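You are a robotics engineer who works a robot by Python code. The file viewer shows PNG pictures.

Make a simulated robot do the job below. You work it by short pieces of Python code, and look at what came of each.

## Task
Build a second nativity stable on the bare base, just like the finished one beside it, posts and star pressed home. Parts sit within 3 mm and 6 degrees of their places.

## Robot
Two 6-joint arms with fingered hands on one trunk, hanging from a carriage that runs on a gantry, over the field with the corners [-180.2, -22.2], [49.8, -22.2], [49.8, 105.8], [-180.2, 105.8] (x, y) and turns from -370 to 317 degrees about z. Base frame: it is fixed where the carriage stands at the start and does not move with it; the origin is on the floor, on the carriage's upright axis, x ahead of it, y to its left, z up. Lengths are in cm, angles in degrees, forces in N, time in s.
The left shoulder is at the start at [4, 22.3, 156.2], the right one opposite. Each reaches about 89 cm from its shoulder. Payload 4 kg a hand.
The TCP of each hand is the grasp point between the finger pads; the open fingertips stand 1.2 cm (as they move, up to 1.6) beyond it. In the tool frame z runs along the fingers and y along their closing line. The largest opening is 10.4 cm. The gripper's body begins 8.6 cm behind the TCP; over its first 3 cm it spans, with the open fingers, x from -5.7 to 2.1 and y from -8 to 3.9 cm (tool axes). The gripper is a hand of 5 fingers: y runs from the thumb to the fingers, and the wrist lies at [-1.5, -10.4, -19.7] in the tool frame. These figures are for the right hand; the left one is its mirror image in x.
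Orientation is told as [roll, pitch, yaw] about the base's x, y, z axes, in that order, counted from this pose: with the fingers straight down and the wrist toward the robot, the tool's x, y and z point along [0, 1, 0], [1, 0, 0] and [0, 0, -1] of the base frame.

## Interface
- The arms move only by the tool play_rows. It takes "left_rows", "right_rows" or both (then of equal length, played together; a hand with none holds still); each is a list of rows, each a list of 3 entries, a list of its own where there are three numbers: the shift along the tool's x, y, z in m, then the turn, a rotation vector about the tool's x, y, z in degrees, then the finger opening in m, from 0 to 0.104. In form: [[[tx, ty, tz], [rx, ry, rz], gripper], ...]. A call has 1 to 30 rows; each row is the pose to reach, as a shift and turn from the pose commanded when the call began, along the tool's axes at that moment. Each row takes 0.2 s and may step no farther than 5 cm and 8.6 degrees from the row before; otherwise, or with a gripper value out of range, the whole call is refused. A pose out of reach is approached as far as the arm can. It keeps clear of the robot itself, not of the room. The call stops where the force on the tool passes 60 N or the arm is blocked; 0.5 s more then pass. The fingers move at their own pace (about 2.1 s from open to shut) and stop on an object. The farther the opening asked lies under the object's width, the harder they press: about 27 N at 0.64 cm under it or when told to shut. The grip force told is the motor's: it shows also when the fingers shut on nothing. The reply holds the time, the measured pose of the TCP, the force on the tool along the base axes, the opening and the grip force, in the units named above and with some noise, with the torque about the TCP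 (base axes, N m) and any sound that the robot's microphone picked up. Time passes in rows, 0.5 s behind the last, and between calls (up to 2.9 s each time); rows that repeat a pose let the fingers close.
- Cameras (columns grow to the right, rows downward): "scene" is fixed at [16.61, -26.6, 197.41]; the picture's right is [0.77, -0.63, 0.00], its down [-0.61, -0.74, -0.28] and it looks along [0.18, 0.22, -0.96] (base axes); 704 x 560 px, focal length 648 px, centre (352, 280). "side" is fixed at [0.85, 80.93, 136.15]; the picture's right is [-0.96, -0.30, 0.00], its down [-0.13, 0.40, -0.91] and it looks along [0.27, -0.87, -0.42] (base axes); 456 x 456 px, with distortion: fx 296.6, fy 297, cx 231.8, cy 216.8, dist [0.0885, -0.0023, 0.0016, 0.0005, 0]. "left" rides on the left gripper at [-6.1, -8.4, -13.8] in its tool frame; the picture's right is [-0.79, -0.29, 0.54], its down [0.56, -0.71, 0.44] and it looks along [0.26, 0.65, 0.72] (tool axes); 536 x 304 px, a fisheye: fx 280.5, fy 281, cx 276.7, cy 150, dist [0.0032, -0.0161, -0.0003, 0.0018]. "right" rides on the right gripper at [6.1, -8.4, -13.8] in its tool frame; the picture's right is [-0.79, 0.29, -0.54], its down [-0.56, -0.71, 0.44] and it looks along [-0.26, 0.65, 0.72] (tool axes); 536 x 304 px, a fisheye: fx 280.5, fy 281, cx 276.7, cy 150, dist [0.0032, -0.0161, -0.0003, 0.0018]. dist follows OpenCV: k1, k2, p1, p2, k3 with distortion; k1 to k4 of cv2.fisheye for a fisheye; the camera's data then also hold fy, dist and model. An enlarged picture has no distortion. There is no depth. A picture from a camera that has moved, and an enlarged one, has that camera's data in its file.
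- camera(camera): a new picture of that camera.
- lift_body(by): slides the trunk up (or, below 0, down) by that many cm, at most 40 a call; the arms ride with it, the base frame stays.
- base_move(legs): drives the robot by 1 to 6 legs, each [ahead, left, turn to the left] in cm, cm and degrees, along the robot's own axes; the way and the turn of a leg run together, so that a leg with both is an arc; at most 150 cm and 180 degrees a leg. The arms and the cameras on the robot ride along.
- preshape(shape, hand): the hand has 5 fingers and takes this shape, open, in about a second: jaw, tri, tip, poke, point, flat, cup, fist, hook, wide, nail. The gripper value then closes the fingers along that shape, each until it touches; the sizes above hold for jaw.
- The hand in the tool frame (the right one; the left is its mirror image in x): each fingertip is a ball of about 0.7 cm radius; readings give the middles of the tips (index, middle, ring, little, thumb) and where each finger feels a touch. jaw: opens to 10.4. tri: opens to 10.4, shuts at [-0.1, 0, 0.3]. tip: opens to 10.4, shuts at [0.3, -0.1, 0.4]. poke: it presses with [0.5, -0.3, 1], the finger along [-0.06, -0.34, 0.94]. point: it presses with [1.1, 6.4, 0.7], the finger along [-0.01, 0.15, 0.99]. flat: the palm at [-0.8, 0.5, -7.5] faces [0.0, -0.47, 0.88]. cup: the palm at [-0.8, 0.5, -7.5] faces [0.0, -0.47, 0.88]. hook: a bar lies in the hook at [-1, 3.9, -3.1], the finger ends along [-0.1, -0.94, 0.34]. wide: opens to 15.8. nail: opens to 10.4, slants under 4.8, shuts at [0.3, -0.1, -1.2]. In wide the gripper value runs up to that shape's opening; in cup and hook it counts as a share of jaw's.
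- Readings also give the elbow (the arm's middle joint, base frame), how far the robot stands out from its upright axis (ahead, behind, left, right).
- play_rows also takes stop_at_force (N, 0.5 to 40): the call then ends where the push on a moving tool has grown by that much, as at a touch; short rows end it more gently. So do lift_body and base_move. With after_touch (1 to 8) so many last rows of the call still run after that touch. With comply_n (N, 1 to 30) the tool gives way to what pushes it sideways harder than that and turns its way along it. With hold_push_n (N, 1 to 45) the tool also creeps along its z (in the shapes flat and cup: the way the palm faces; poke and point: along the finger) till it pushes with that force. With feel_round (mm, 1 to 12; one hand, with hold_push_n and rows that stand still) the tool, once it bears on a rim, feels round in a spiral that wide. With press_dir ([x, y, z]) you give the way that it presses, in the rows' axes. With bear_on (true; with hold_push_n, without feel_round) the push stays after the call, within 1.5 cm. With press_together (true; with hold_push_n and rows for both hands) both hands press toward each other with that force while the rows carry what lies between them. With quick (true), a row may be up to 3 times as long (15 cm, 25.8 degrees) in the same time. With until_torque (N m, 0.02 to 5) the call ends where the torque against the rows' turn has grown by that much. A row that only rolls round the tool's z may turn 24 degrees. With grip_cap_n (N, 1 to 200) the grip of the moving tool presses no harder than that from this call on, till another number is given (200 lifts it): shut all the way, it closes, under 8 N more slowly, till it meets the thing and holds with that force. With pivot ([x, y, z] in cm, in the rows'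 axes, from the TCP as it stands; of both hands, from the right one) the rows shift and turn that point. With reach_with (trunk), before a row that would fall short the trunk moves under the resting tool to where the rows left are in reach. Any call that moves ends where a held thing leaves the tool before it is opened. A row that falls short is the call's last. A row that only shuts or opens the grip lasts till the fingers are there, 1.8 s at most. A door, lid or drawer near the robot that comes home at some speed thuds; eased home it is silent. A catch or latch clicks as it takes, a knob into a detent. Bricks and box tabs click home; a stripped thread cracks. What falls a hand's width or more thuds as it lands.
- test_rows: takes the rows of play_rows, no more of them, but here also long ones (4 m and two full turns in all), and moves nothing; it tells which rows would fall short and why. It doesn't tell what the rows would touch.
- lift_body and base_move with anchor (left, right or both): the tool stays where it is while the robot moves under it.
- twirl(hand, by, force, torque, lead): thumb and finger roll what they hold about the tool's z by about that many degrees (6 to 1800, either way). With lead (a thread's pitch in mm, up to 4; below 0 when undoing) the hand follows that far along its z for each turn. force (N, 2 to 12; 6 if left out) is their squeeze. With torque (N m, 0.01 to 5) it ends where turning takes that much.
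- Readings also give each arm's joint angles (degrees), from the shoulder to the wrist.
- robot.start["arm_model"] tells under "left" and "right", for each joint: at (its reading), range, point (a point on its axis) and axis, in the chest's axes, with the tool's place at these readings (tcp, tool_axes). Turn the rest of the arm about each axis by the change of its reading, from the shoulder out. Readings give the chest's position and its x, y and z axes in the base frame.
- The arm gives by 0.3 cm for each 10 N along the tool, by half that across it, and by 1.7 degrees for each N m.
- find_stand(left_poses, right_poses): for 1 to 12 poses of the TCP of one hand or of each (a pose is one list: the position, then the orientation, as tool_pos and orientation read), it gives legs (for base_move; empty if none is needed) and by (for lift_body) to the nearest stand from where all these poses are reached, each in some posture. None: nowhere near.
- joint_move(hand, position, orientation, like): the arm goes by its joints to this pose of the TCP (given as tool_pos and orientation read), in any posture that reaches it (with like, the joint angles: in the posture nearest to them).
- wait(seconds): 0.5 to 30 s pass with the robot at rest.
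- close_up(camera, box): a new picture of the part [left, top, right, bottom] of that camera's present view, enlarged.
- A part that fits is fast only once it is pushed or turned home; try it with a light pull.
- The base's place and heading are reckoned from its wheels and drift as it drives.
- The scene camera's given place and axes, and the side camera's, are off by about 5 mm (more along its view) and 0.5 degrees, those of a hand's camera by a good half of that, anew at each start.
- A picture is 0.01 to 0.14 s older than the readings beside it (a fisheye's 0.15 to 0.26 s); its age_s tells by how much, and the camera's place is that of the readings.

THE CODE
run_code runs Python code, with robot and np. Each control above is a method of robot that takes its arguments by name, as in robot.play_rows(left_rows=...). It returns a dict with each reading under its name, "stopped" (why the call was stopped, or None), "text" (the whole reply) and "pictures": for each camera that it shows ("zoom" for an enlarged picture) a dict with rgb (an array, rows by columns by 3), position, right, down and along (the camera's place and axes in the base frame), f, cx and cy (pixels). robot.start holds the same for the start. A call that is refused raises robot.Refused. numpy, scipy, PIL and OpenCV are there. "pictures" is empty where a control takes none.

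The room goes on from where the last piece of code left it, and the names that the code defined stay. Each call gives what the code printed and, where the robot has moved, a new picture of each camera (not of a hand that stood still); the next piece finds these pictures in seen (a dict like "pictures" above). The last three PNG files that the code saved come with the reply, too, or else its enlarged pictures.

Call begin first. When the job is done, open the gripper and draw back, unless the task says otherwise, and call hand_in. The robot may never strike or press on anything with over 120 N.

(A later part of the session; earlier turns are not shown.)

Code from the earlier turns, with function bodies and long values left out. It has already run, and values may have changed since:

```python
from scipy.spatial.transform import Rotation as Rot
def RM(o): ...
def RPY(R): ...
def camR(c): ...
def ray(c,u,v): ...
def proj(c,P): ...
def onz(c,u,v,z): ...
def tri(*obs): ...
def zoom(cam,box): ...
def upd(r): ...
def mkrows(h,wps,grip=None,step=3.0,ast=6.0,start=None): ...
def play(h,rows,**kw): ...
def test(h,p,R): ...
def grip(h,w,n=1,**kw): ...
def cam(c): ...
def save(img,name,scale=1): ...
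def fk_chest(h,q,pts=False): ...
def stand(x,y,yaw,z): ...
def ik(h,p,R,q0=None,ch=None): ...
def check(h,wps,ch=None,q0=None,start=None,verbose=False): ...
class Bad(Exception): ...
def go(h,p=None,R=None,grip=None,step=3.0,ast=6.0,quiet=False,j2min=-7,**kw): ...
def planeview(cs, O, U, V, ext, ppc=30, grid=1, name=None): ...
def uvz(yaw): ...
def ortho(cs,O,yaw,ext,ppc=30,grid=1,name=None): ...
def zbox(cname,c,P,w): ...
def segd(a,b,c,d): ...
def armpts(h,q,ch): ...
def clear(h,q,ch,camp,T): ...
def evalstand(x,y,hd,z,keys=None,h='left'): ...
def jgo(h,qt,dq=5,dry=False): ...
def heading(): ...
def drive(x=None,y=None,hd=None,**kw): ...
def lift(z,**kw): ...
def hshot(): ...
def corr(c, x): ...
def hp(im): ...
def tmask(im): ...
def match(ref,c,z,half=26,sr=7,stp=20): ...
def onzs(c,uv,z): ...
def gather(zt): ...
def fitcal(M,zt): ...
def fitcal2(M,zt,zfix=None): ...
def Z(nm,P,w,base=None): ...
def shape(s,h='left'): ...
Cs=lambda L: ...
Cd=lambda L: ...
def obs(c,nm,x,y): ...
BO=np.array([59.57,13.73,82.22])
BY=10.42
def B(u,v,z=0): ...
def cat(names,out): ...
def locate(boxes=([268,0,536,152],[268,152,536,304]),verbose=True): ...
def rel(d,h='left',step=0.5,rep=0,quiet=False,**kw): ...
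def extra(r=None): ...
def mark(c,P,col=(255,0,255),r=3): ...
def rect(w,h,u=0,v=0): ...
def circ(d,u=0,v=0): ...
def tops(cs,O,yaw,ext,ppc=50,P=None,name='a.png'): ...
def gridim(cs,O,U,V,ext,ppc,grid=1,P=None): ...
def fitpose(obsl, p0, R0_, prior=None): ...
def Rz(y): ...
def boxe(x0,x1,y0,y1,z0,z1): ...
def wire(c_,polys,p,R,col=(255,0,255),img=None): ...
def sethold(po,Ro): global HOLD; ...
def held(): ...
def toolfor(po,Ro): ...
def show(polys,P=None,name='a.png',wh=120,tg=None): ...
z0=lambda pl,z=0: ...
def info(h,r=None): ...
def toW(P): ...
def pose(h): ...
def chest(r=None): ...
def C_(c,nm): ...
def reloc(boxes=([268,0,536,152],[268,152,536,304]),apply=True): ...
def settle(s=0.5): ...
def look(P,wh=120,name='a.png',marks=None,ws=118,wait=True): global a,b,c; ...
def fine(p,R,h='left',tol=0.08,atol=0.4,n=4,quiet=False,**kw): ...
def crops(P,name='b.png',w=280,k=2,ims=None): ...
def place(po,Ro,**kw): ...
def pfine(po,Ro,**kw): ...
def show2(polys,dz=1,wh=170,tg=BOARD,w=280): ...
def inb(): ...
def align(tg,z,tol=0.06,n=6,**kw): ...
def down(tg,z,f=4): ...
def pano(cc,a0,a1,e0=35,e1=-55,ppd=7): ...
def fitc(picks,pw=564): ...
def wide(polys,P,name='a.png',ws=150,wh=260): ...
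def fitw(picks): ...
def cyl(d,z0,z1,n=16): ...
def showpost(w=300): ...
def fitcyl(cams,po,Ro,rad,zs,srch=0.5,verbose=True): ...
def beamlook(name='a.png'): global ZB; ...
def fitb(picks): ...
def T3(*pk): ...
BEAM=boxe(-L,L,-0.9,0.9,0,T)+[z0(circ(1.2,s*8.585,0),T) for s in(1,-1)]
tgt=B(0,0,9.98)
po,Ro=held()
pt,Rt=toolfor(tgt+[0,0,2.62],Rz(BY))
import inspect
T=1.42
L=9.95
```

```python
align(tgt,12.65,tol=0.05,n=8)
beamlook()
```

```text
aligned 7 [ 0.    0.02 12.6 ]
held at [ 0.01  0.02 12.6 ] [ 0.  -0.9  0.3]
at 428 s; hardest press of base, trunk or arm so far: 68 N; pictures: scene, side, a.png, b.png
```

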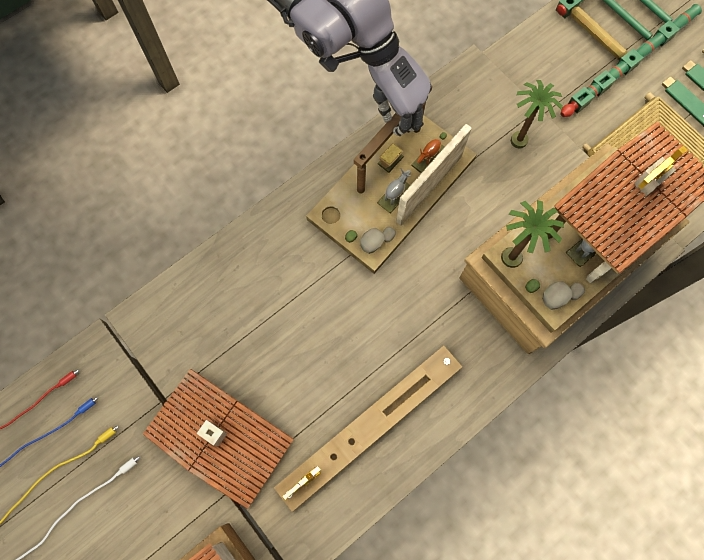

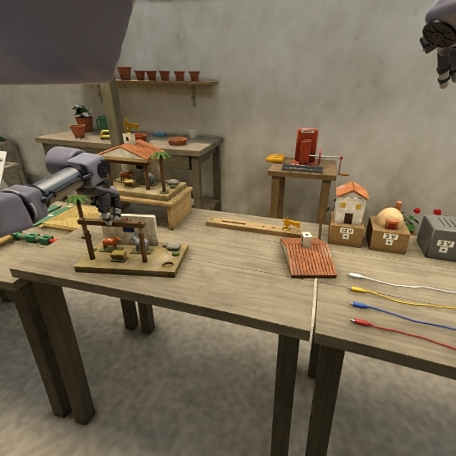

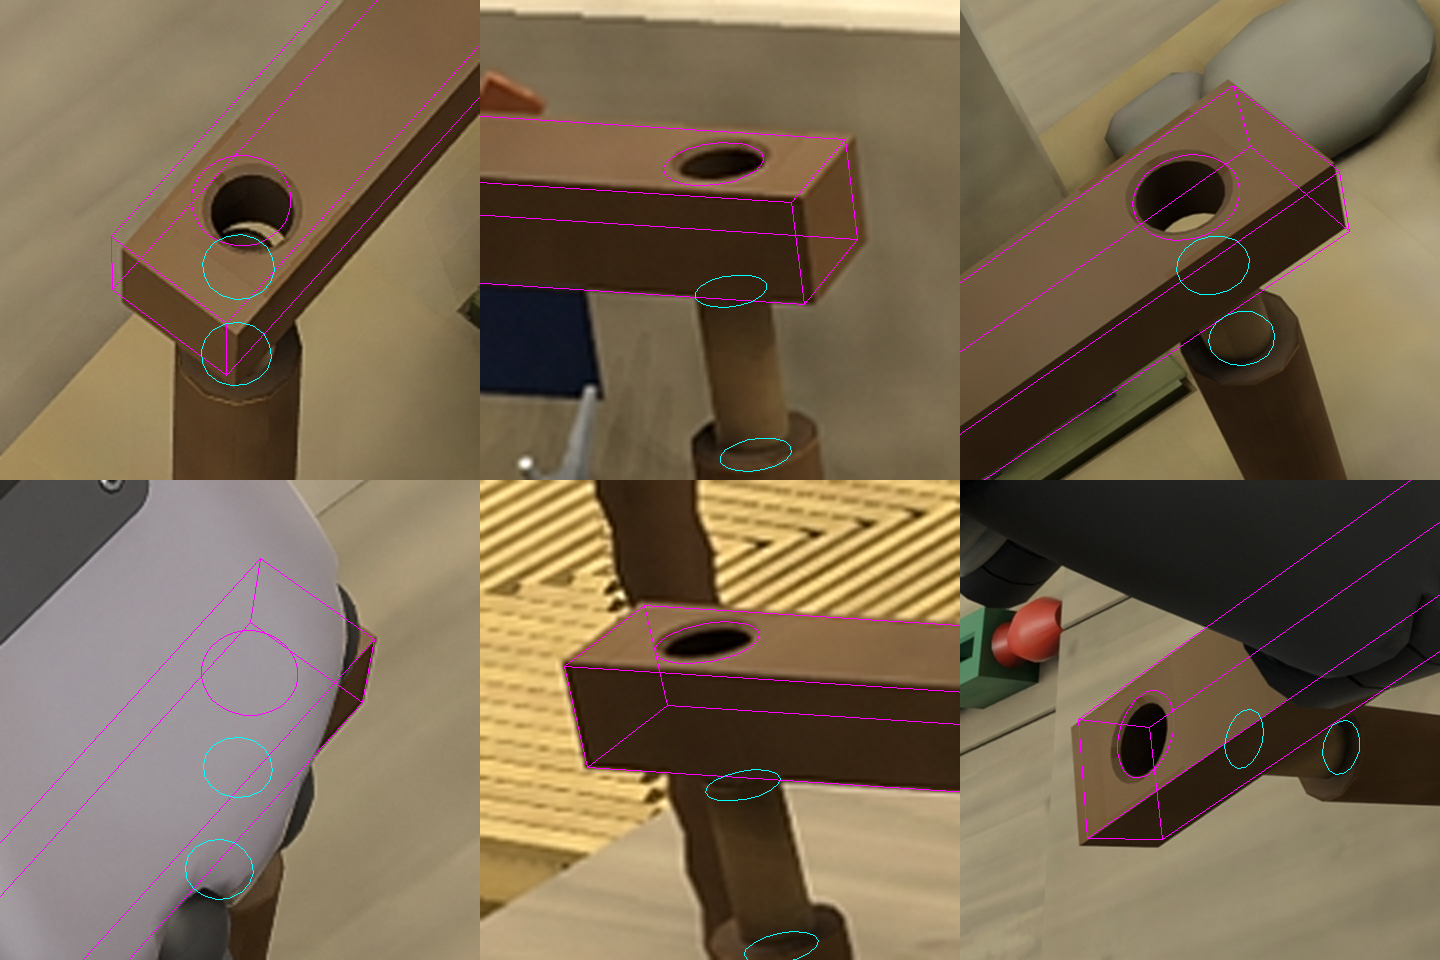

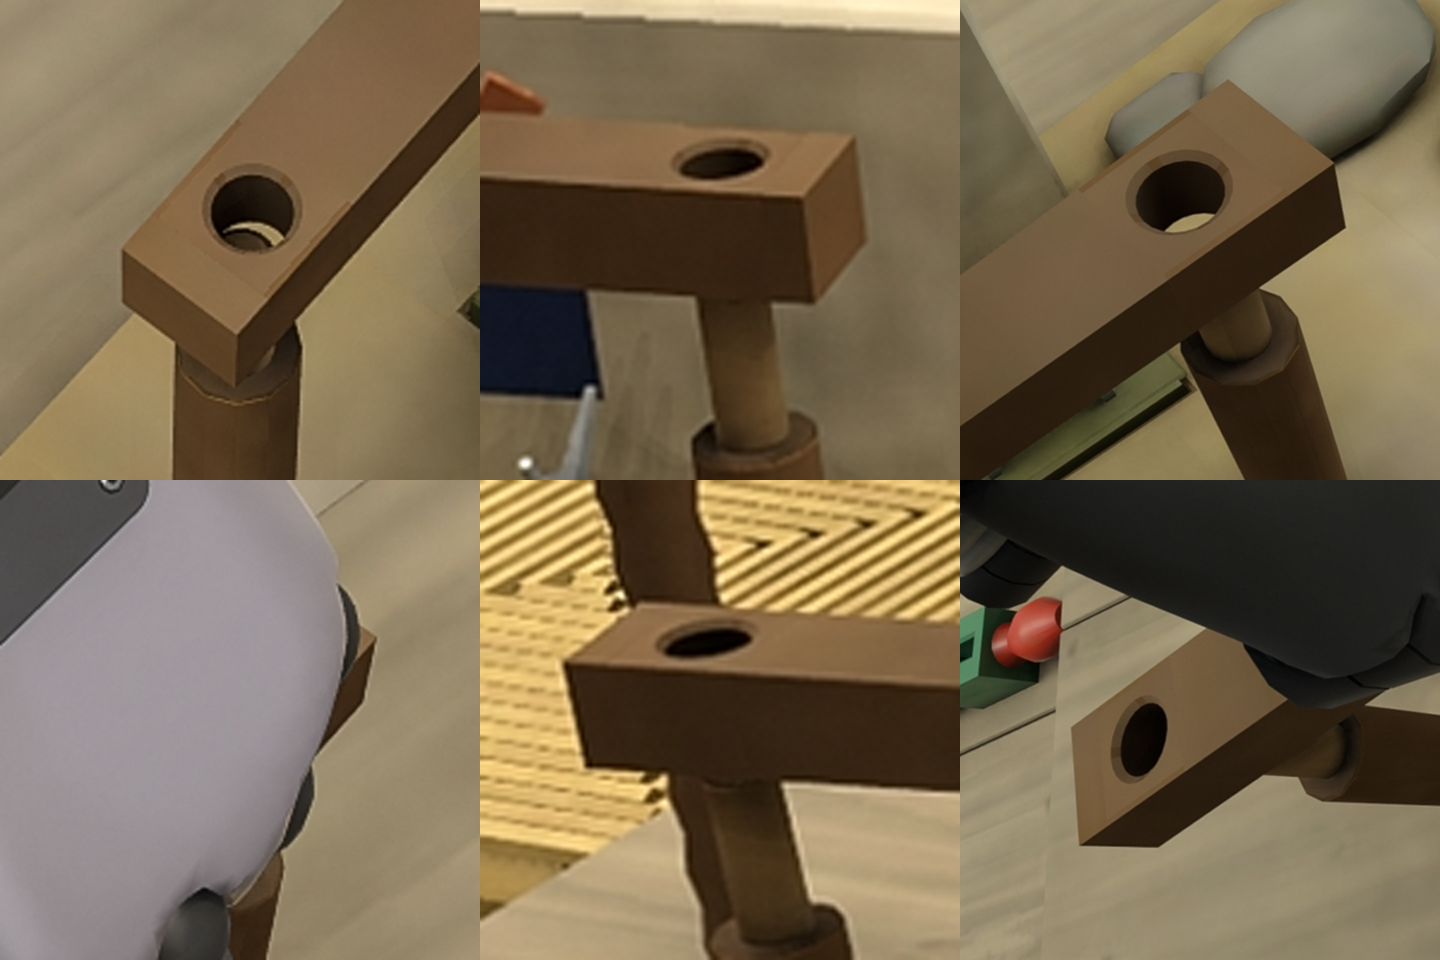

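```python
fitb([((-8.585,0,T),252,209),((-L,.9,T),122,252),((-L,-.9,T),237,334),((-L,.9,0),122,302),((-L,-.9,0),235,387),
((-8.585,0,T),720,162),((-L,.9,T),804,199),((-L,-.9,T),854,134),((-L,.9,0),814,302),((-L,-.9,0),867,238),
((-8.585,0,T),1179,194),((-L,-.9,T),1228,80),((-L,.9,T),1333,165),((-L,.9,0),1345,227),
((L,-.9,T),375,638),((L,-.9,0),363,701),
((8.585,0,T),707,638),((L,.9,T),564,663),((L,-.9,T),638,602),((L,.9,0),586,765),
((8.585,0,T),1139,740),((L,-.9,T),1072,728),((L,.9,T),1080,845),((L,.9,0),1158,846)])
po,Ro=held()
for s in(-1,1): print(s,(Rz(BY).T@(po+Ro@np.array([s*8.585,0,0])-BO)).round(2))
info('left');extra()
```

```text
fit res [0.03 0.04 0.01 0.01 0.03 0.01 0.06 0.05 0.03 0.04 0.05 0.02 0.02 0.05 0.09 0.09 0.02 0.02 0.04 0.02 0.07 0.07 0.07 0.04]
obj [59.58 13.7  94.83] [-0.  -1.4 11.4]
hold [ 0.06 -0.17  1.42]
in board [ 0.   -0.03 12.61] [-0.  -1.4  1. ]
-1 [-8.58 -0.18 12.41]
1 [ 8.58  0.12 12.82]
t 428.4 pos [59.54 13.5  96.25] ori [ -0.1   1.2 -82.7] F [0.0, -0.2, 0.0] T [-0.02, 0.0, 0.02] w 1.01 g 18.3 
   | left_mean force: [-0.11, -0.14, -0.03] | left_fingertips: [[-0.73, 1.12, 0.33], [0.91, 1.09, 0.33], [2.72, -0.45, -6.63], [4.38, -0.74, -7.02], [-0.03, -1.47, 0.26]] | left_touch: [[-0.71, 0.72, 0.45], [1.0, 0.68, 0.33], -, -, [0.06, -1.08, 0.25]]
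at 428 s; hardest press of base, trunk or arm so far: 68 N; pictures: none, as the robot has not moved
```

```python
po,Ro=held()
Rt=Rz(-1.0)@Ro
pt,Rtool=toolfor(B(0,0,12.7),Rt)
r=play('left',mkrows('left',[(pt,Rtool)],ast=8)); info('left')
align(tgt,12.65,tol=0.06,n=5)
print(Rot.from_matrix(Rz(BY).T@held()[1]).as_euler('xyz',degrees=True).round(1))
r=down(tgt,12.2,2.5)
beamlook()
```

```text
t 429.1 pos [59.44 13.55 96.25] ori [ -0.    1.2 -83.6] F [-0.5, 0.6, -0.1] T [-0.01, -0.01, 0.01] w 1.01 g 18.2 
aligned 3 [-0.01  0.02 12.72]
[-0.  -1.4  0.1]
t 431.2 pos [59.6  13.53 95.99] ori [ -0.1   1.2 -83.6] F [-1.2, -0.5, 0.5] T [-0.03, -0.01, 0.01] w 1.01 g 17.7 
  at [ 0.07 -0.01 12.35]
held at [ 0.07 -0.01 12.34] [-0.  -1.4  0.1]
at 432 s; hardest press of base, trunk or arm so far: 68 N; pictures: scene, left, side, a.png, b.png
```

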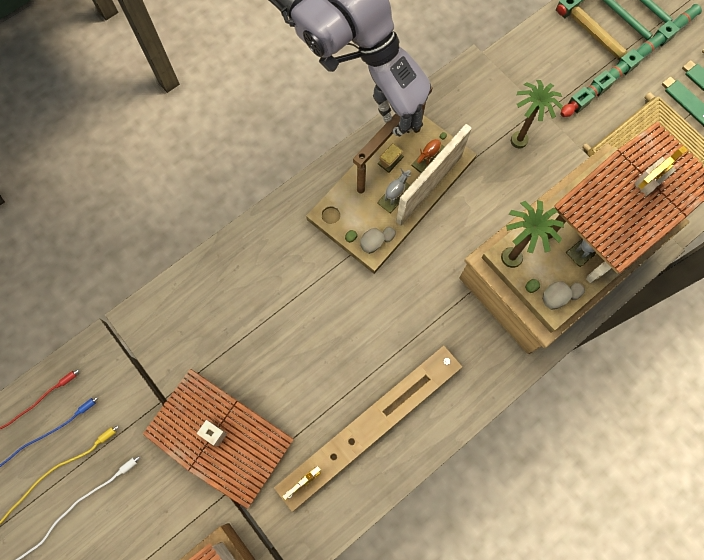

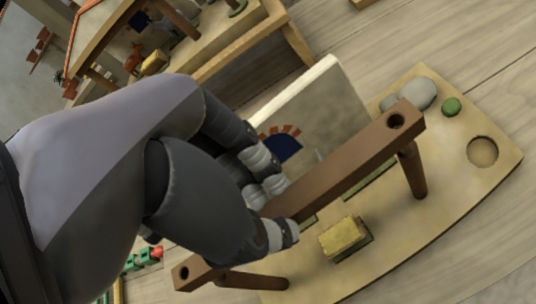

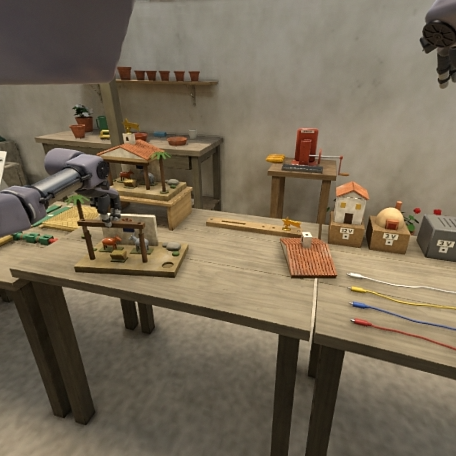

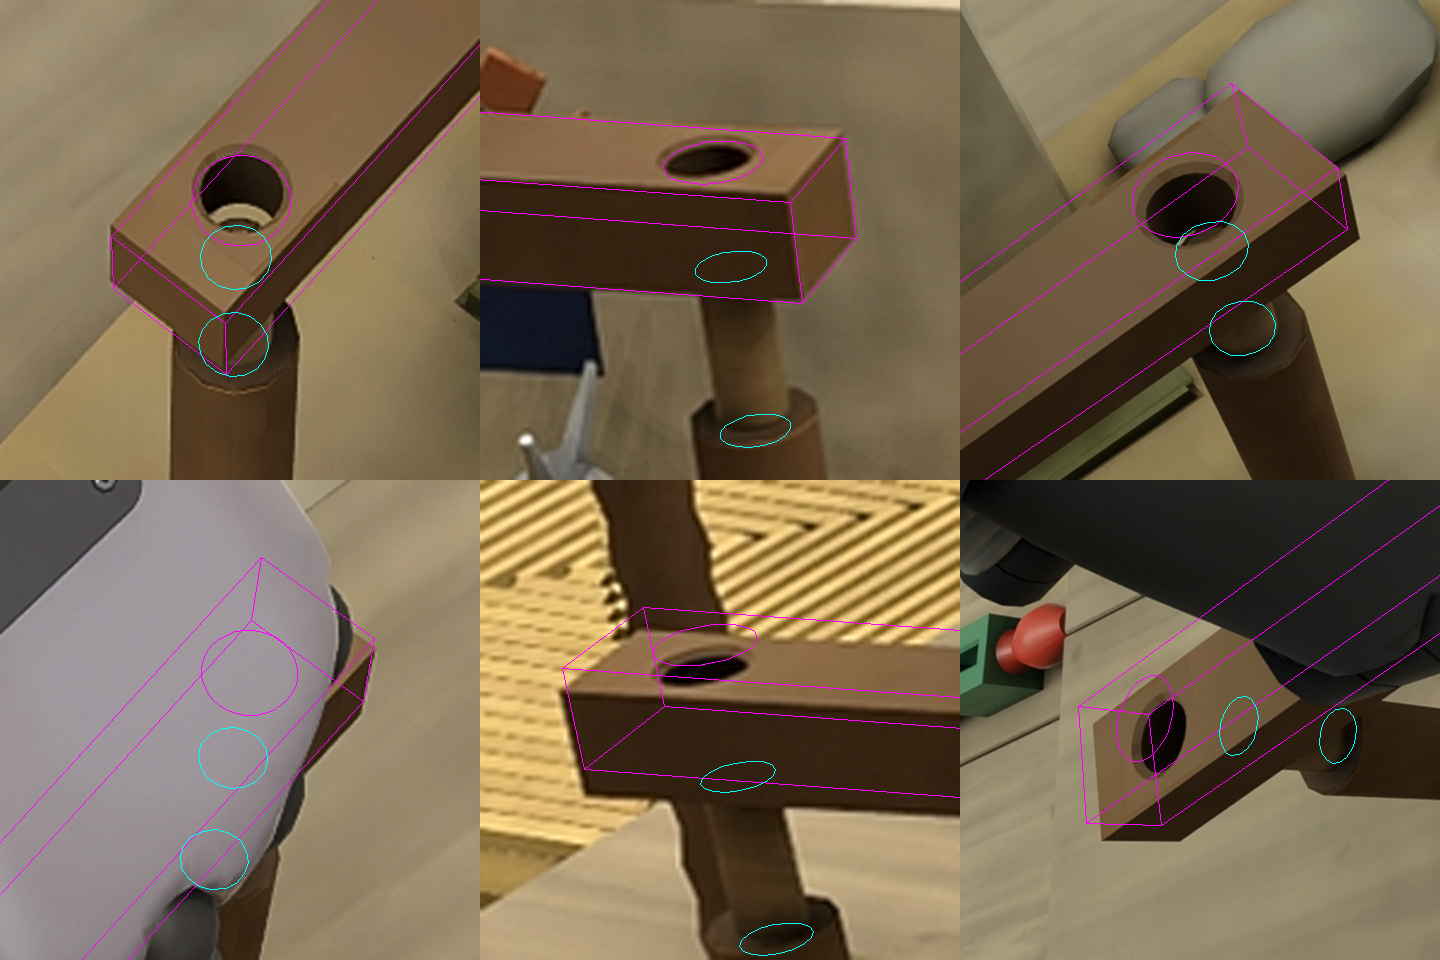

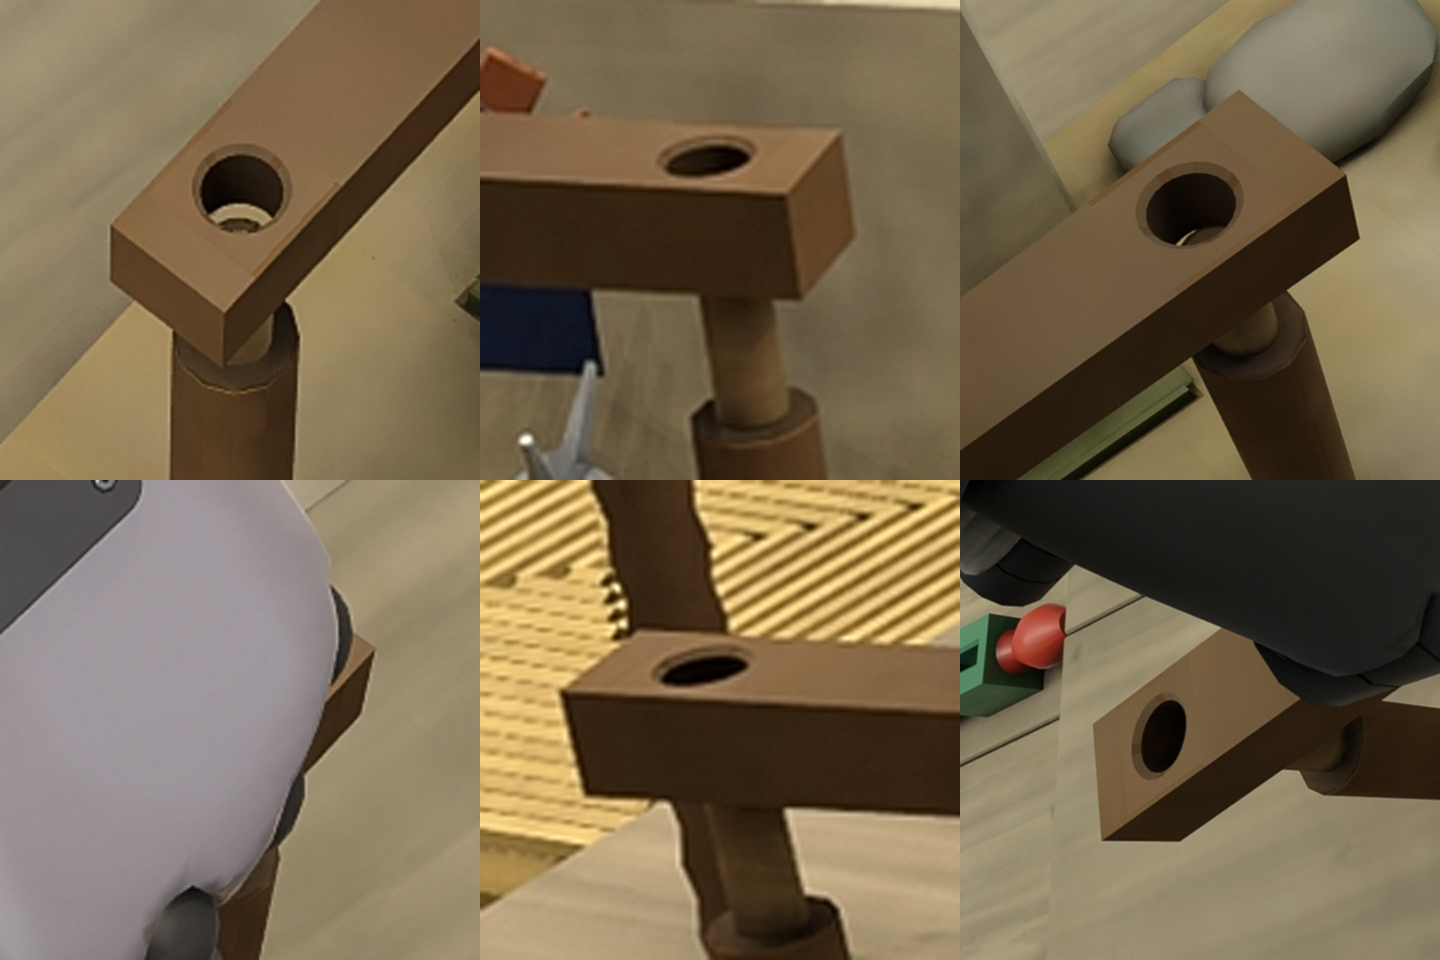

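```python
r=down(tgt,11.7,4); print(r['stopped']); extra()
beamlook()
```

```text
t 432.4 pos [59.49 13.61 95.12] ori [ -0.    1.2 -83.6] F [-0.7, -0.1, -0.7] T [0.02, -0.05, 0.01] w 1.01 g 18.2 
  at [-0.02  0.09 11.48]
None
   | left_fingertips: [[-0.73, 1.12, 0.33], [0.91, 1.09, 0.33], [2.72, -0.45, -6.63], [4.38, -0.74, -7.02], [-0.03, -1.47, 0.26]] | left_touch: [[-0.69, 0.74, 0.44], [1.02, 0.73, 0.41], -, -, [-0.1, -1.0, 0.33]]
held at [-0.03  0.09 11.48] [-0.  -1.4  0.1]
at 433 s; hardest press of base, trunk or arm so far: 68 N; pictures: scene, left, side, a.png, b.png
```

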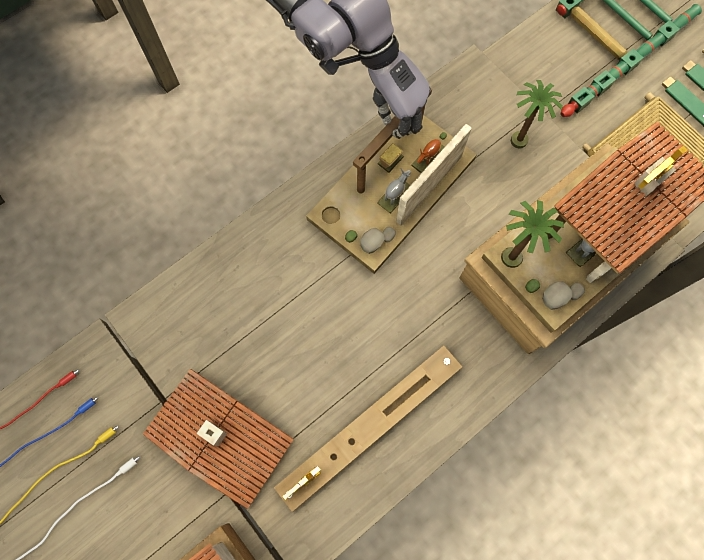

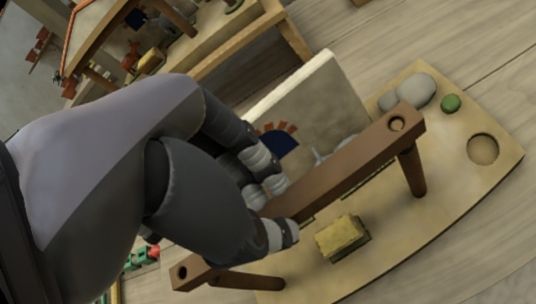

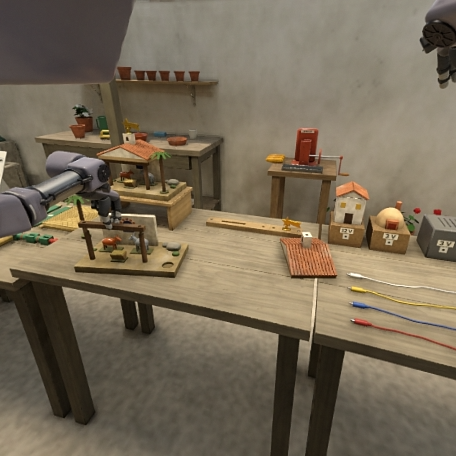

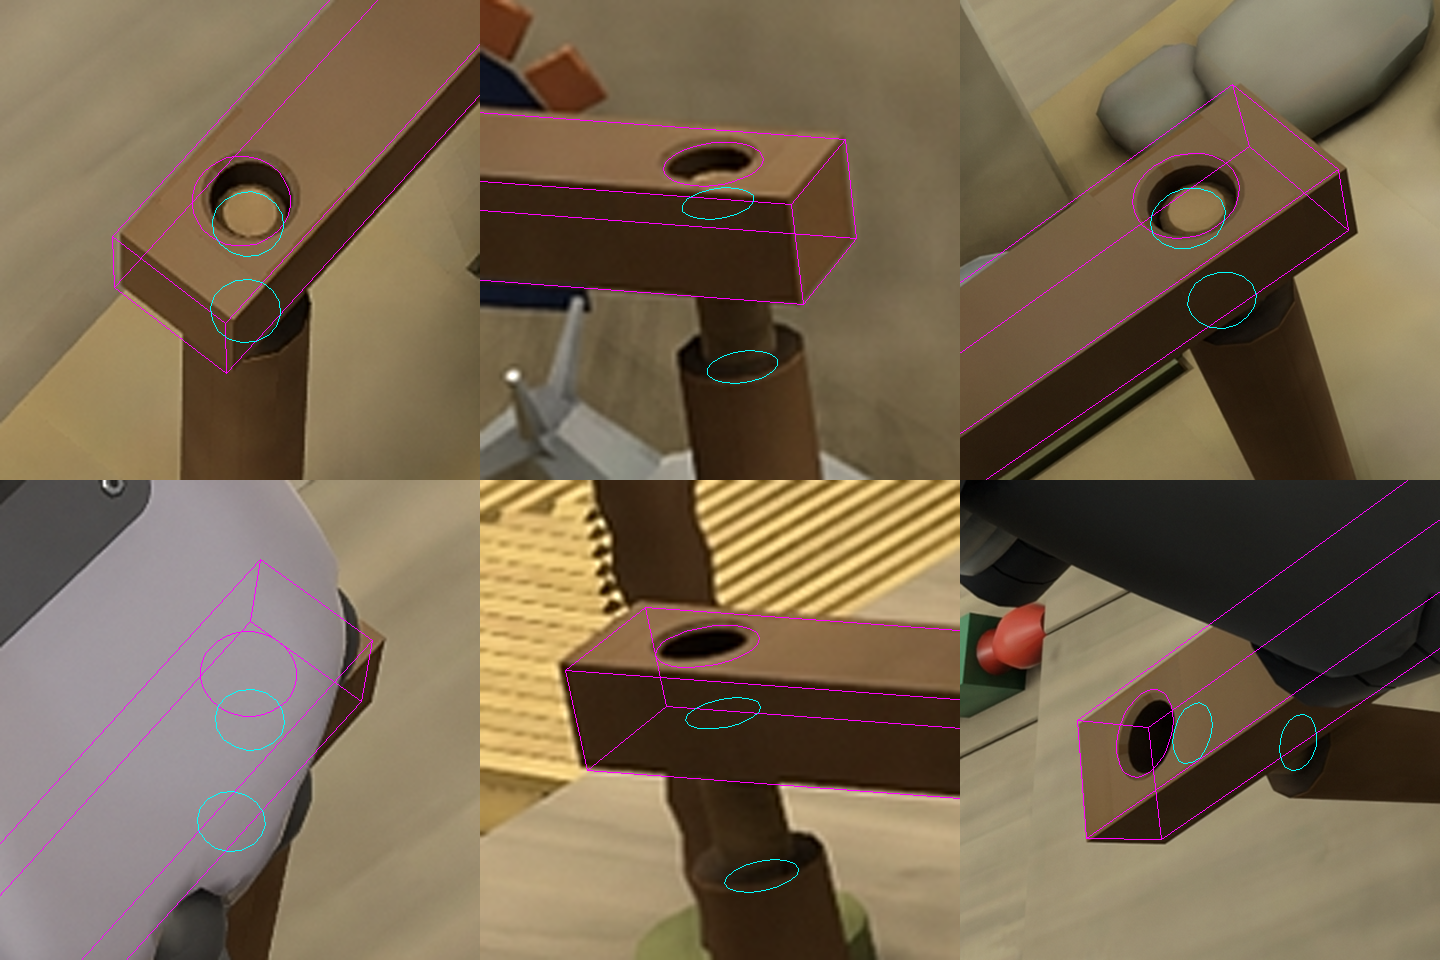

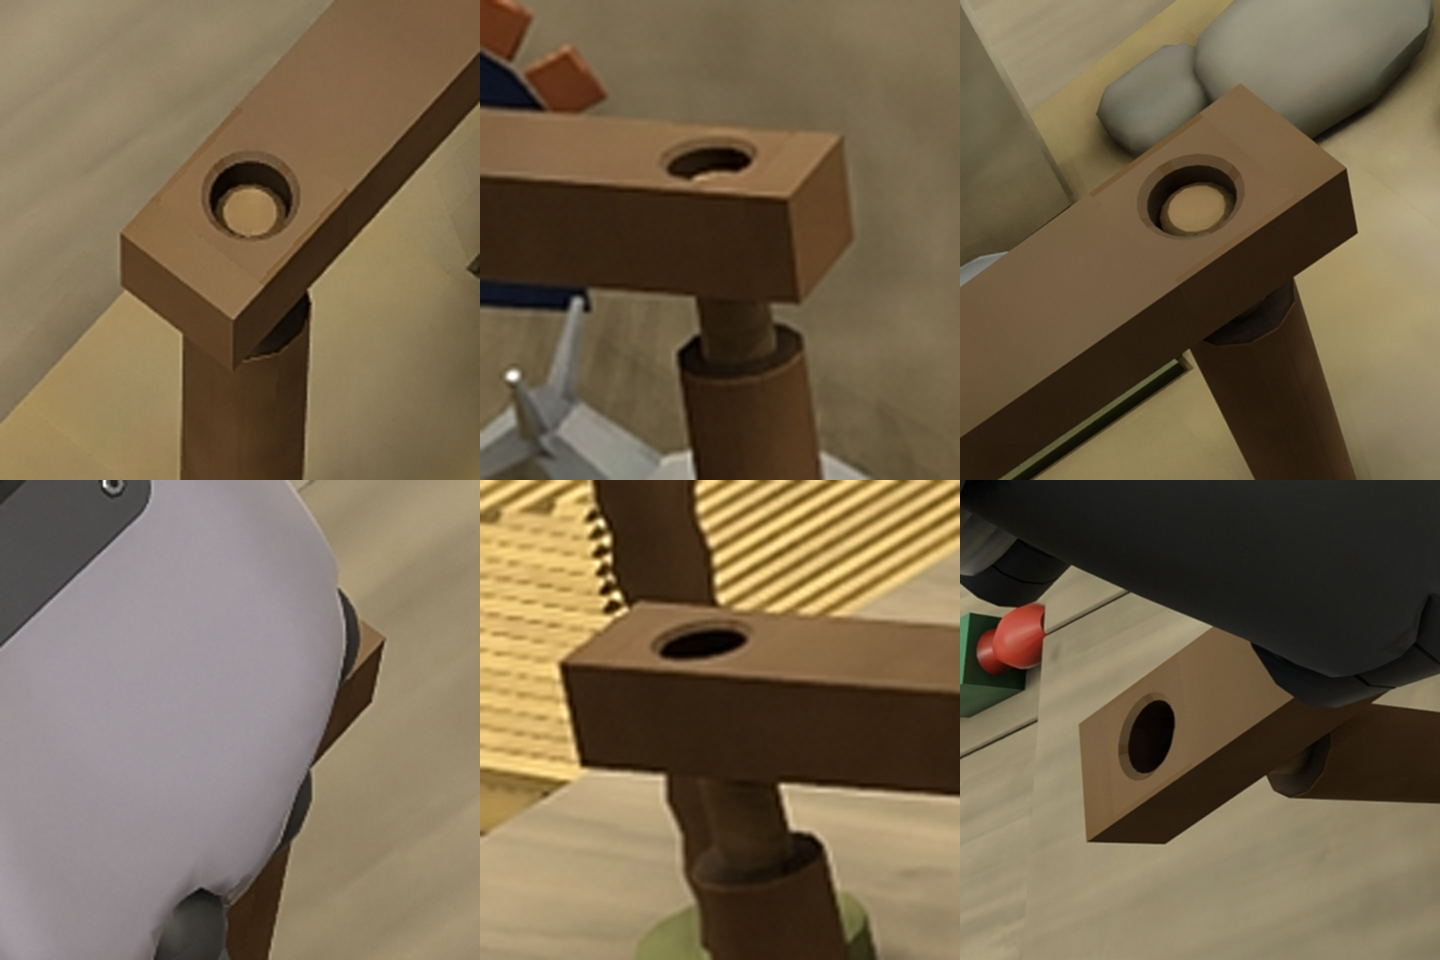

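```python
r=down(tgt,10.7,4); print(r['stopped'])
if not r['stopped']:
    r=down(tgt,10.15,4); print(r['stopped'])
if not r['stopped']:
    r=down(tgt,9.8,4); print(r['stopped'])
extra()
beamlook()
```

```text
t 433.7 pos [59.53 13.56 94.55] ori [ -0.1   1.2 -83.6] F [-0.1, 0.1, -0.5] T [-0.02, -0.02, 0.02] w 1.01 g 17.8 
  at [ 0.    0.03 10.91]
None
t 434.4 pos [59.54 13.53 93.75] ori [ -0.2   1.1 -83.5] F [-2.6, 0.5, 1.0] T [-0.01, 0.02, 0.0] w 1.01 g 17.6 
  at [ 0.01 -0.   10.11]
None
t 435.5 pos [59.54 13.5  93.74] ori [ -0.1   1.2 -83.5] F [-1.9, 0.8, 0.8] T [0.06, 0.03, 0.03] w 1.01 g 18.2 STOP: stopped in row 1 (left hand): the force on the tool changed by as much as was asked; the c
  at [ 0.   -0.03 10.1 ]
stopped in row 1 (left hand): the force on the tool changed by as much as was asked; the commanded pose now lies on the row's line, as far along as the tool got
   | left_fingertips: [[-0.73, 1.12, 0.33], [1.0, 1.14, 0.28], [2.72, -0.45, -6.63], [4.38, -0.74, -7.02], [-0.03, -1.47, 0.26]] | left_touch: [[-0.81, 0.75, 0.39], [0.99, 0.7, 0.34], -, -, [0.01, -1.07, 0.39]] | stopped in row 1 (left hand): the force on the tool changed by as much as was asked; the commanded pose now lies on the row's line, as far along as the tool got
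held at [ 0.01 -0.02 10.11] [-0.1 -1.3  0.2]
at 436 s; hardest press of base, trunk or arm so far: 68 N; pictures: scene, left, side, a.png, b.png
```

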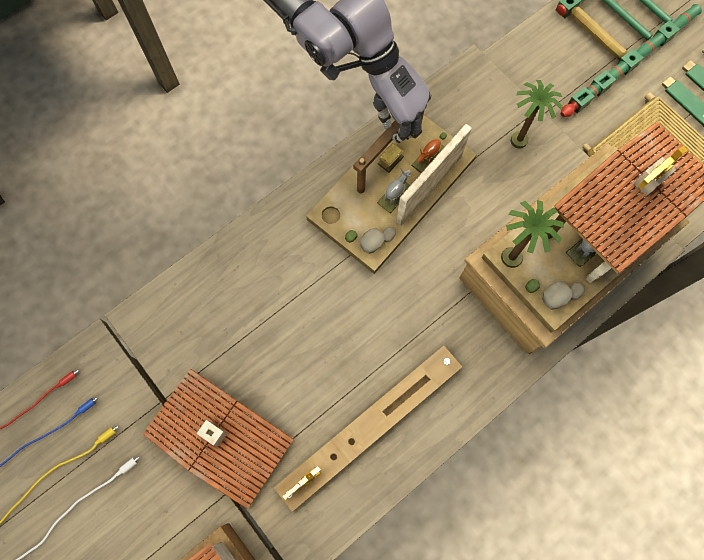

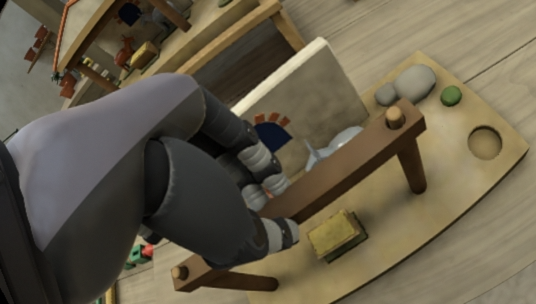

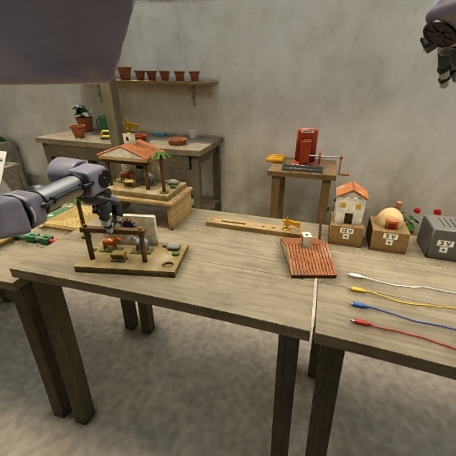

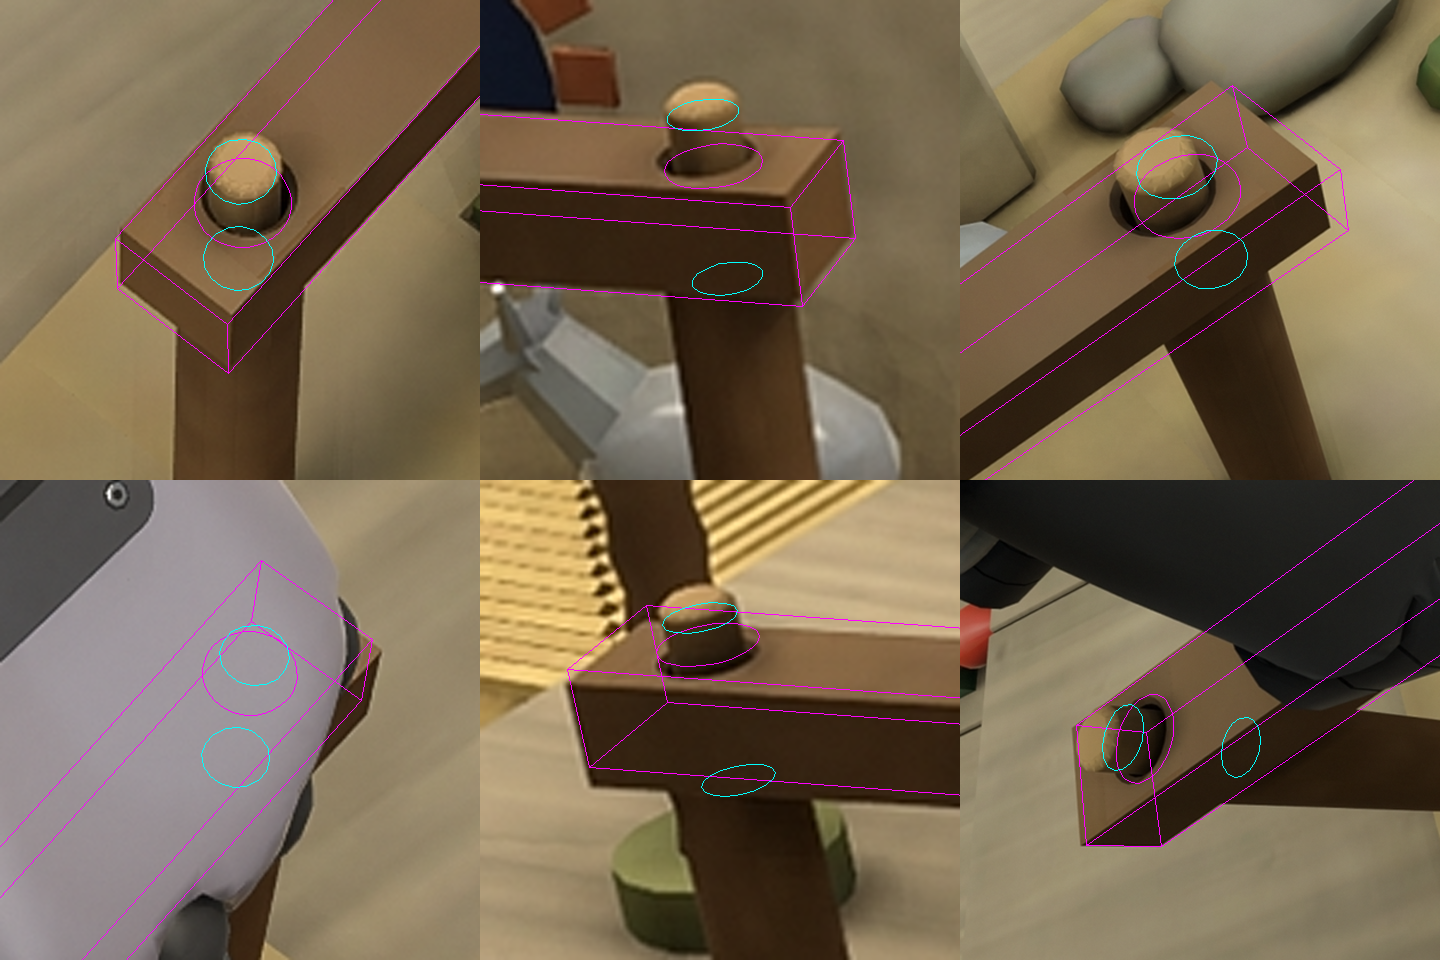

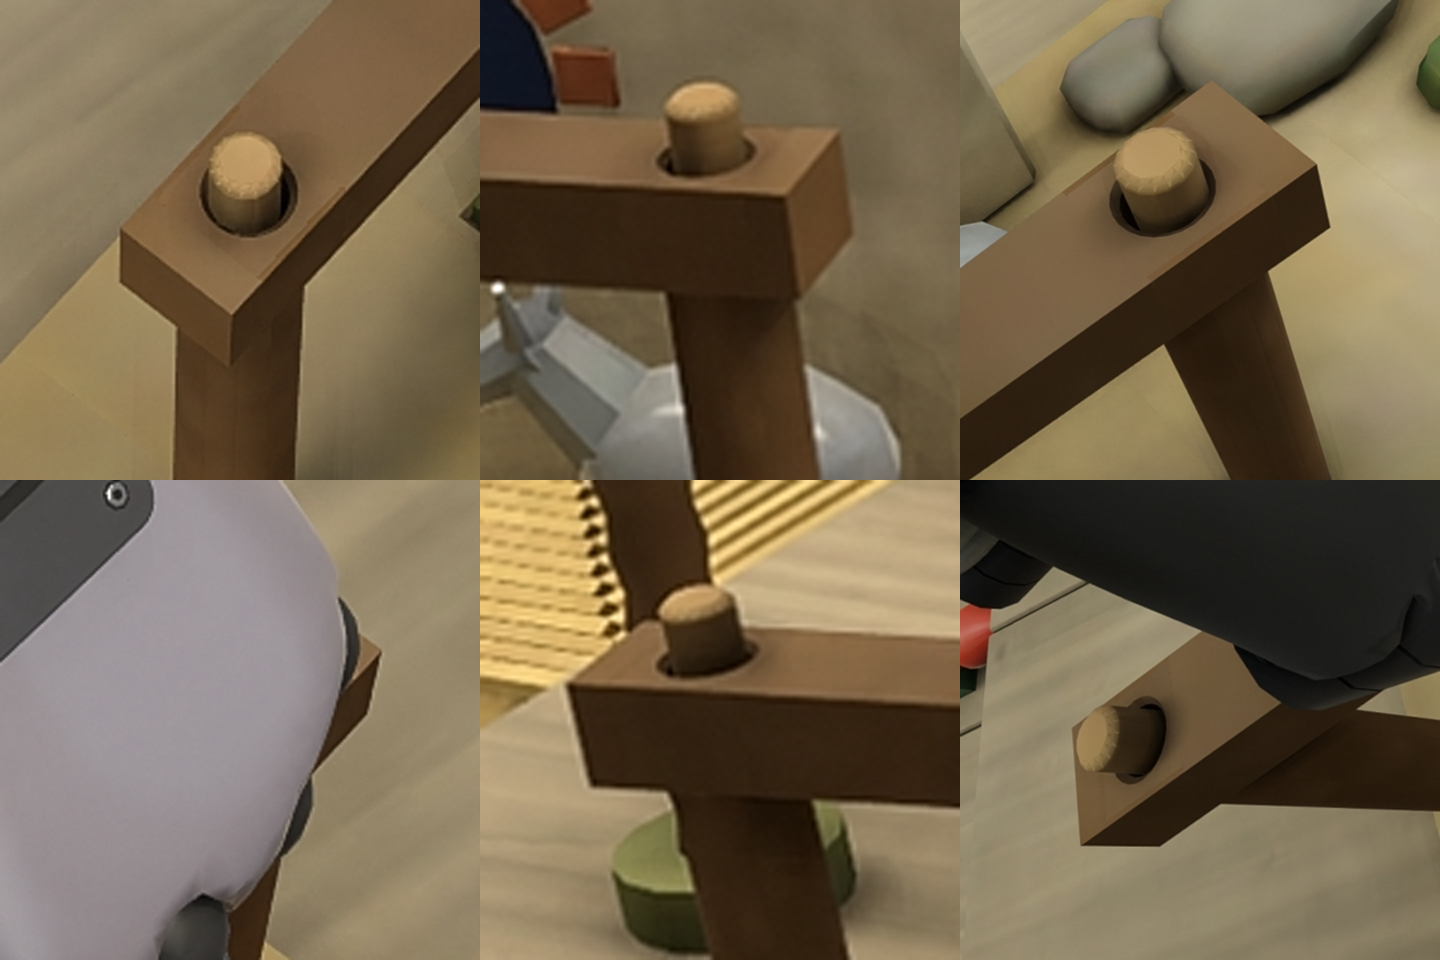

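```python
grip('left',3.6,n=2); extra()
rel([0,0,4],step=1.0,stop_at_force=4)
go('left',pose('left')[0]+np.array([0,0,8.]))
settle()
a=Z('scene',B(0,-2,6),170); b=Z('side',B(0,-2,6),130)
ims=[]
for k in(a,b):
    im=wire(k,BEAM,B(0,0,9.98),Rz(BY)); ims.append(im)
cat(ims,'a.png')
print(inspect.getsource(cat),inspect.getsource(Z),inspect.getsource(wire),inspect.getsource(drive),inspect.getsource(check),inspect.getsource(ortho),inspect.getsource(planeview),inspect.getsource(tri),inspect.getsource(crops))
```

```text
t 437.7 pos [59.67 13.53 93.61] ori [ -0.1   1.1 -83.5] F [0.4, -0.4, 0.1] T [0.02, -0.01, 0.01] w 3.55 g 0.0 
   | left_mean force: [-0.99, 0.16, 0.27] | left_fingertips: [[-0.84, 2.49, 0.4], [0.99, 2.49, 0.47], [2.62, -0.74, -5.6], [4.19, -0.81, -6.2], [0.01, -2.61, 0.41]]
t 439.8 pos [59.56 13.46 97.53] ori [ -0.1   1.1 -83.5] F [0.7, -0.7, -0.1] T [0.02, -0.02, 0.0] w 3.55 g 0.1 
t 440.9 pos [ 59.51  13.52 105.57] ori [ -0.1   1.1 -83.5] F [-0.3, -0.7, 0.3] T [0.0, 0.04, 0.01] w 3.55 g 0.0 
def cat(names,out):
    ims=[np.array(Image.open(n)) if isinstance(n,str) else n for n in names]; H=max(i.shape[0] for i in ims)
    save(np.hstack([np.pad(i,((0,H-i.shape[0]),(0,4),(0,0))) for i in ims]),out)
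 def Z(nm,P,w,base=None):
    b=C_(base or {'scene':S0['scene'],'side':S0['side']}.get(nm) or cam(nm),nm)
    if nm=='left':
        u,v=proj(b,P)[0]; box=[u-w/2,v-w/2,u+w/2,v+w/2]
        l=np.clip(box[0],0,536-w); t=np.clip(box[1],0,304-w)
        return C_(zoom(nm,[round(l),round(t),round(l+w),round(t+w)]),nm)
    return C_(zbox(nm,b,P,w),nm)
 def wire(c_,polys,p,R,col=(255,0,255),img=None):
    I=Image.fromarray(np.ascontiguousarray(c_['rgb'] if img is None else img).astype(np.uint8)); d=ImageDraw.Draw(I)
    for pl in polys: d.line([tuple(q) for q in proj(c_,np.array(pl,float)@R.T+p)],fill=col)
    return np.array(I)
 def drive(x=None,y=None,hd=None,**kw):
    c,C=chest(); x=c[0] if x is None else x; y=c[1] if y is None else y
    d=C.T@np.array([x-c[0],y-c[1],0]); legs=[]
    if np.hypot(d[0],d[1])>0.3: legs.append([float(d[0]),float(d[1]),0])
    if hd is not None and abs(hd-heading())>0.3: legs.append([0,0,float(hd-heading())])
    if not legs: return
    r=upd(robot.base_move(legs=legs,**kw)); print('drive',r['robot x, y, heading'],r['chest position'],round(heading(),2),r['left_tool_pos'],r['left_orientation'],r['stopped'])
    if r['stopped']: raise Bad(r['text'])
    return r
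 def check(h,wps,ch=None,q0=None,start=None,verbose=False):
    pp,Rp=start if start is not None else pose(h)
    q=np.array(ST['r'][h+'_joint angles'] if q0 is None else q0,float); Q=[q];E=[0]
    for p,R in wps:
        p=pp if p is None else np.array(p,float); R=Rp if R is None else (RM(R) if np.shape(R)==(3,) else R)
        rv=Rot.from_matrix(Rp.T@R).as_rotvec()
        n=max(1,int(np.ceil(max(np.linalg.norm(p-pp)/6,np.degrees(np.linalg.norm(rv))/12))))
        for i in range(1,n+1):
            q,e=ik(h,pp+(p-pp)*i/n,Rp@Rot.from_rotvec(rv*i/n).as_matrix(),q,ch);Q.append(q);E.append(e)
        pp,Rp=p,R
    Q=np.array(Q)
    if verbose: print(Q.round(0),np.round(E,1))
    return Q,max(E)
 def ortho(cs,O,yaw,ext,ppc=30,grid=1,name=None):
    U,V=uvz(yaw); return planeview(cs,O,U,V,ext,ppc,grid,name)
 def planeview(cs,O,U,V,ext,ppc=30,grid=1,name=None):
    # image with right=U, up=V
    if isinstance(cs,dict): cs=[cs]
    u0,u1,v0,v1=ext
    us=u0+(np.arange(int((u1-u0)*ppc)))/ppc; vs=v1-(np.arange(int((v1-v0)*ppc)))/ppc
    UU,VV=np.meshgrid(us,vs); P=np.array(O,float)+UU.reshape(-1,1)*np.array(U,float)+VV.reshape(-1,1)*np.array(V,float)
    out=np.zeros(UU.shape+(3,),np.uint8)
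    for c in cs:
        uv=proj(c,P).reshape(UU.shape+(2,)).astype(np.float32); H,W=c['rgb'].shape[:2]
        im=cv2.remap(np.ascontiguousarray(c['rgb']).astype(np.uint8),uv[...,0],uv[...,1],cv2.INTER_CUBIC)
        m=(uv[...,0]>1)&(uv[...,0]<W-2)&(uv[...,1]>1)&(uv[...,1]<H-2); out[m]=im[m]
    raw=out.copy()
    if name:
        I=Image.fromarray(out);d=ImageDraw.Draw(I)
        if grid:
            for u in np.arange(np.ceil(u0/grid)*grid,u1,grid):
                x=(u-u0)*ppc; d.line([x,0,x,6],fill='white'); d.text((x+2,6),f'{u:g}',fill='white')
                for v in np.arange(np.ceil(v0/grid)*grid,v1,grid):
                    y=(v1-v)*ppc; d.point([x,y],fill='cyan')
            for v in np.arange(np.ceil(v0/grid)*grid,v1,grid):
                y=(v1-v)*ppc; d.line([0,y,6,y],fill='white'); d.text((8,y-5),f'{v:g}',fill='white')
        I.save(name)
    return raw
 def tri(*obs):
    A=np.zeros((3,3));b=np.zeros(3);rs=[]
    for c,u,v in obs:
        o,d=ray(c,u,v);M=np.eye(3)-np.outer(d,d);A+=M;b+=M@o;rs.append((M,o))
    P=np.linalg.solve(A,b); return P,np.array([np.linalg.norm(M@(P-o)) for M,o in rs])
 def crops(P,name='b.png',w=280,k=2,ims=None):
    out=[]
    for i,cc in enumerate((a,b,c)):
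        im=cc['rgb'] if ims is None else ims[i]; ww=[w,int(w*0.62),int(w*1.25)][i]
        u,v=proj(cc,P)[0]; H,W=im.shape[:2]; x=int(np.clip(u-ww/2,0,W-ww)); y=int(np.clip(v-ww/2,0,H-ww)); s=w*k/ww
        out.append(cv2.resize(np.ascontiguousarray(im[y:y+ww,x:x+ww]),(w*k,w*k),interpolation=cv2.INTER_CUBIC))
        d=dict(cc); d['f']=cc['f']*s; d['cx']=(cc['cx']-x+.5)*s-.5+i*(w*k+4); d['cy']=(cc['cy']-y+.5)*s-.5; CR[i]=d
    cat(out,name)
at 441 s; hardest press of base, trunk or arm so far: 68 N; pictures: scene, left, side, a.png
```

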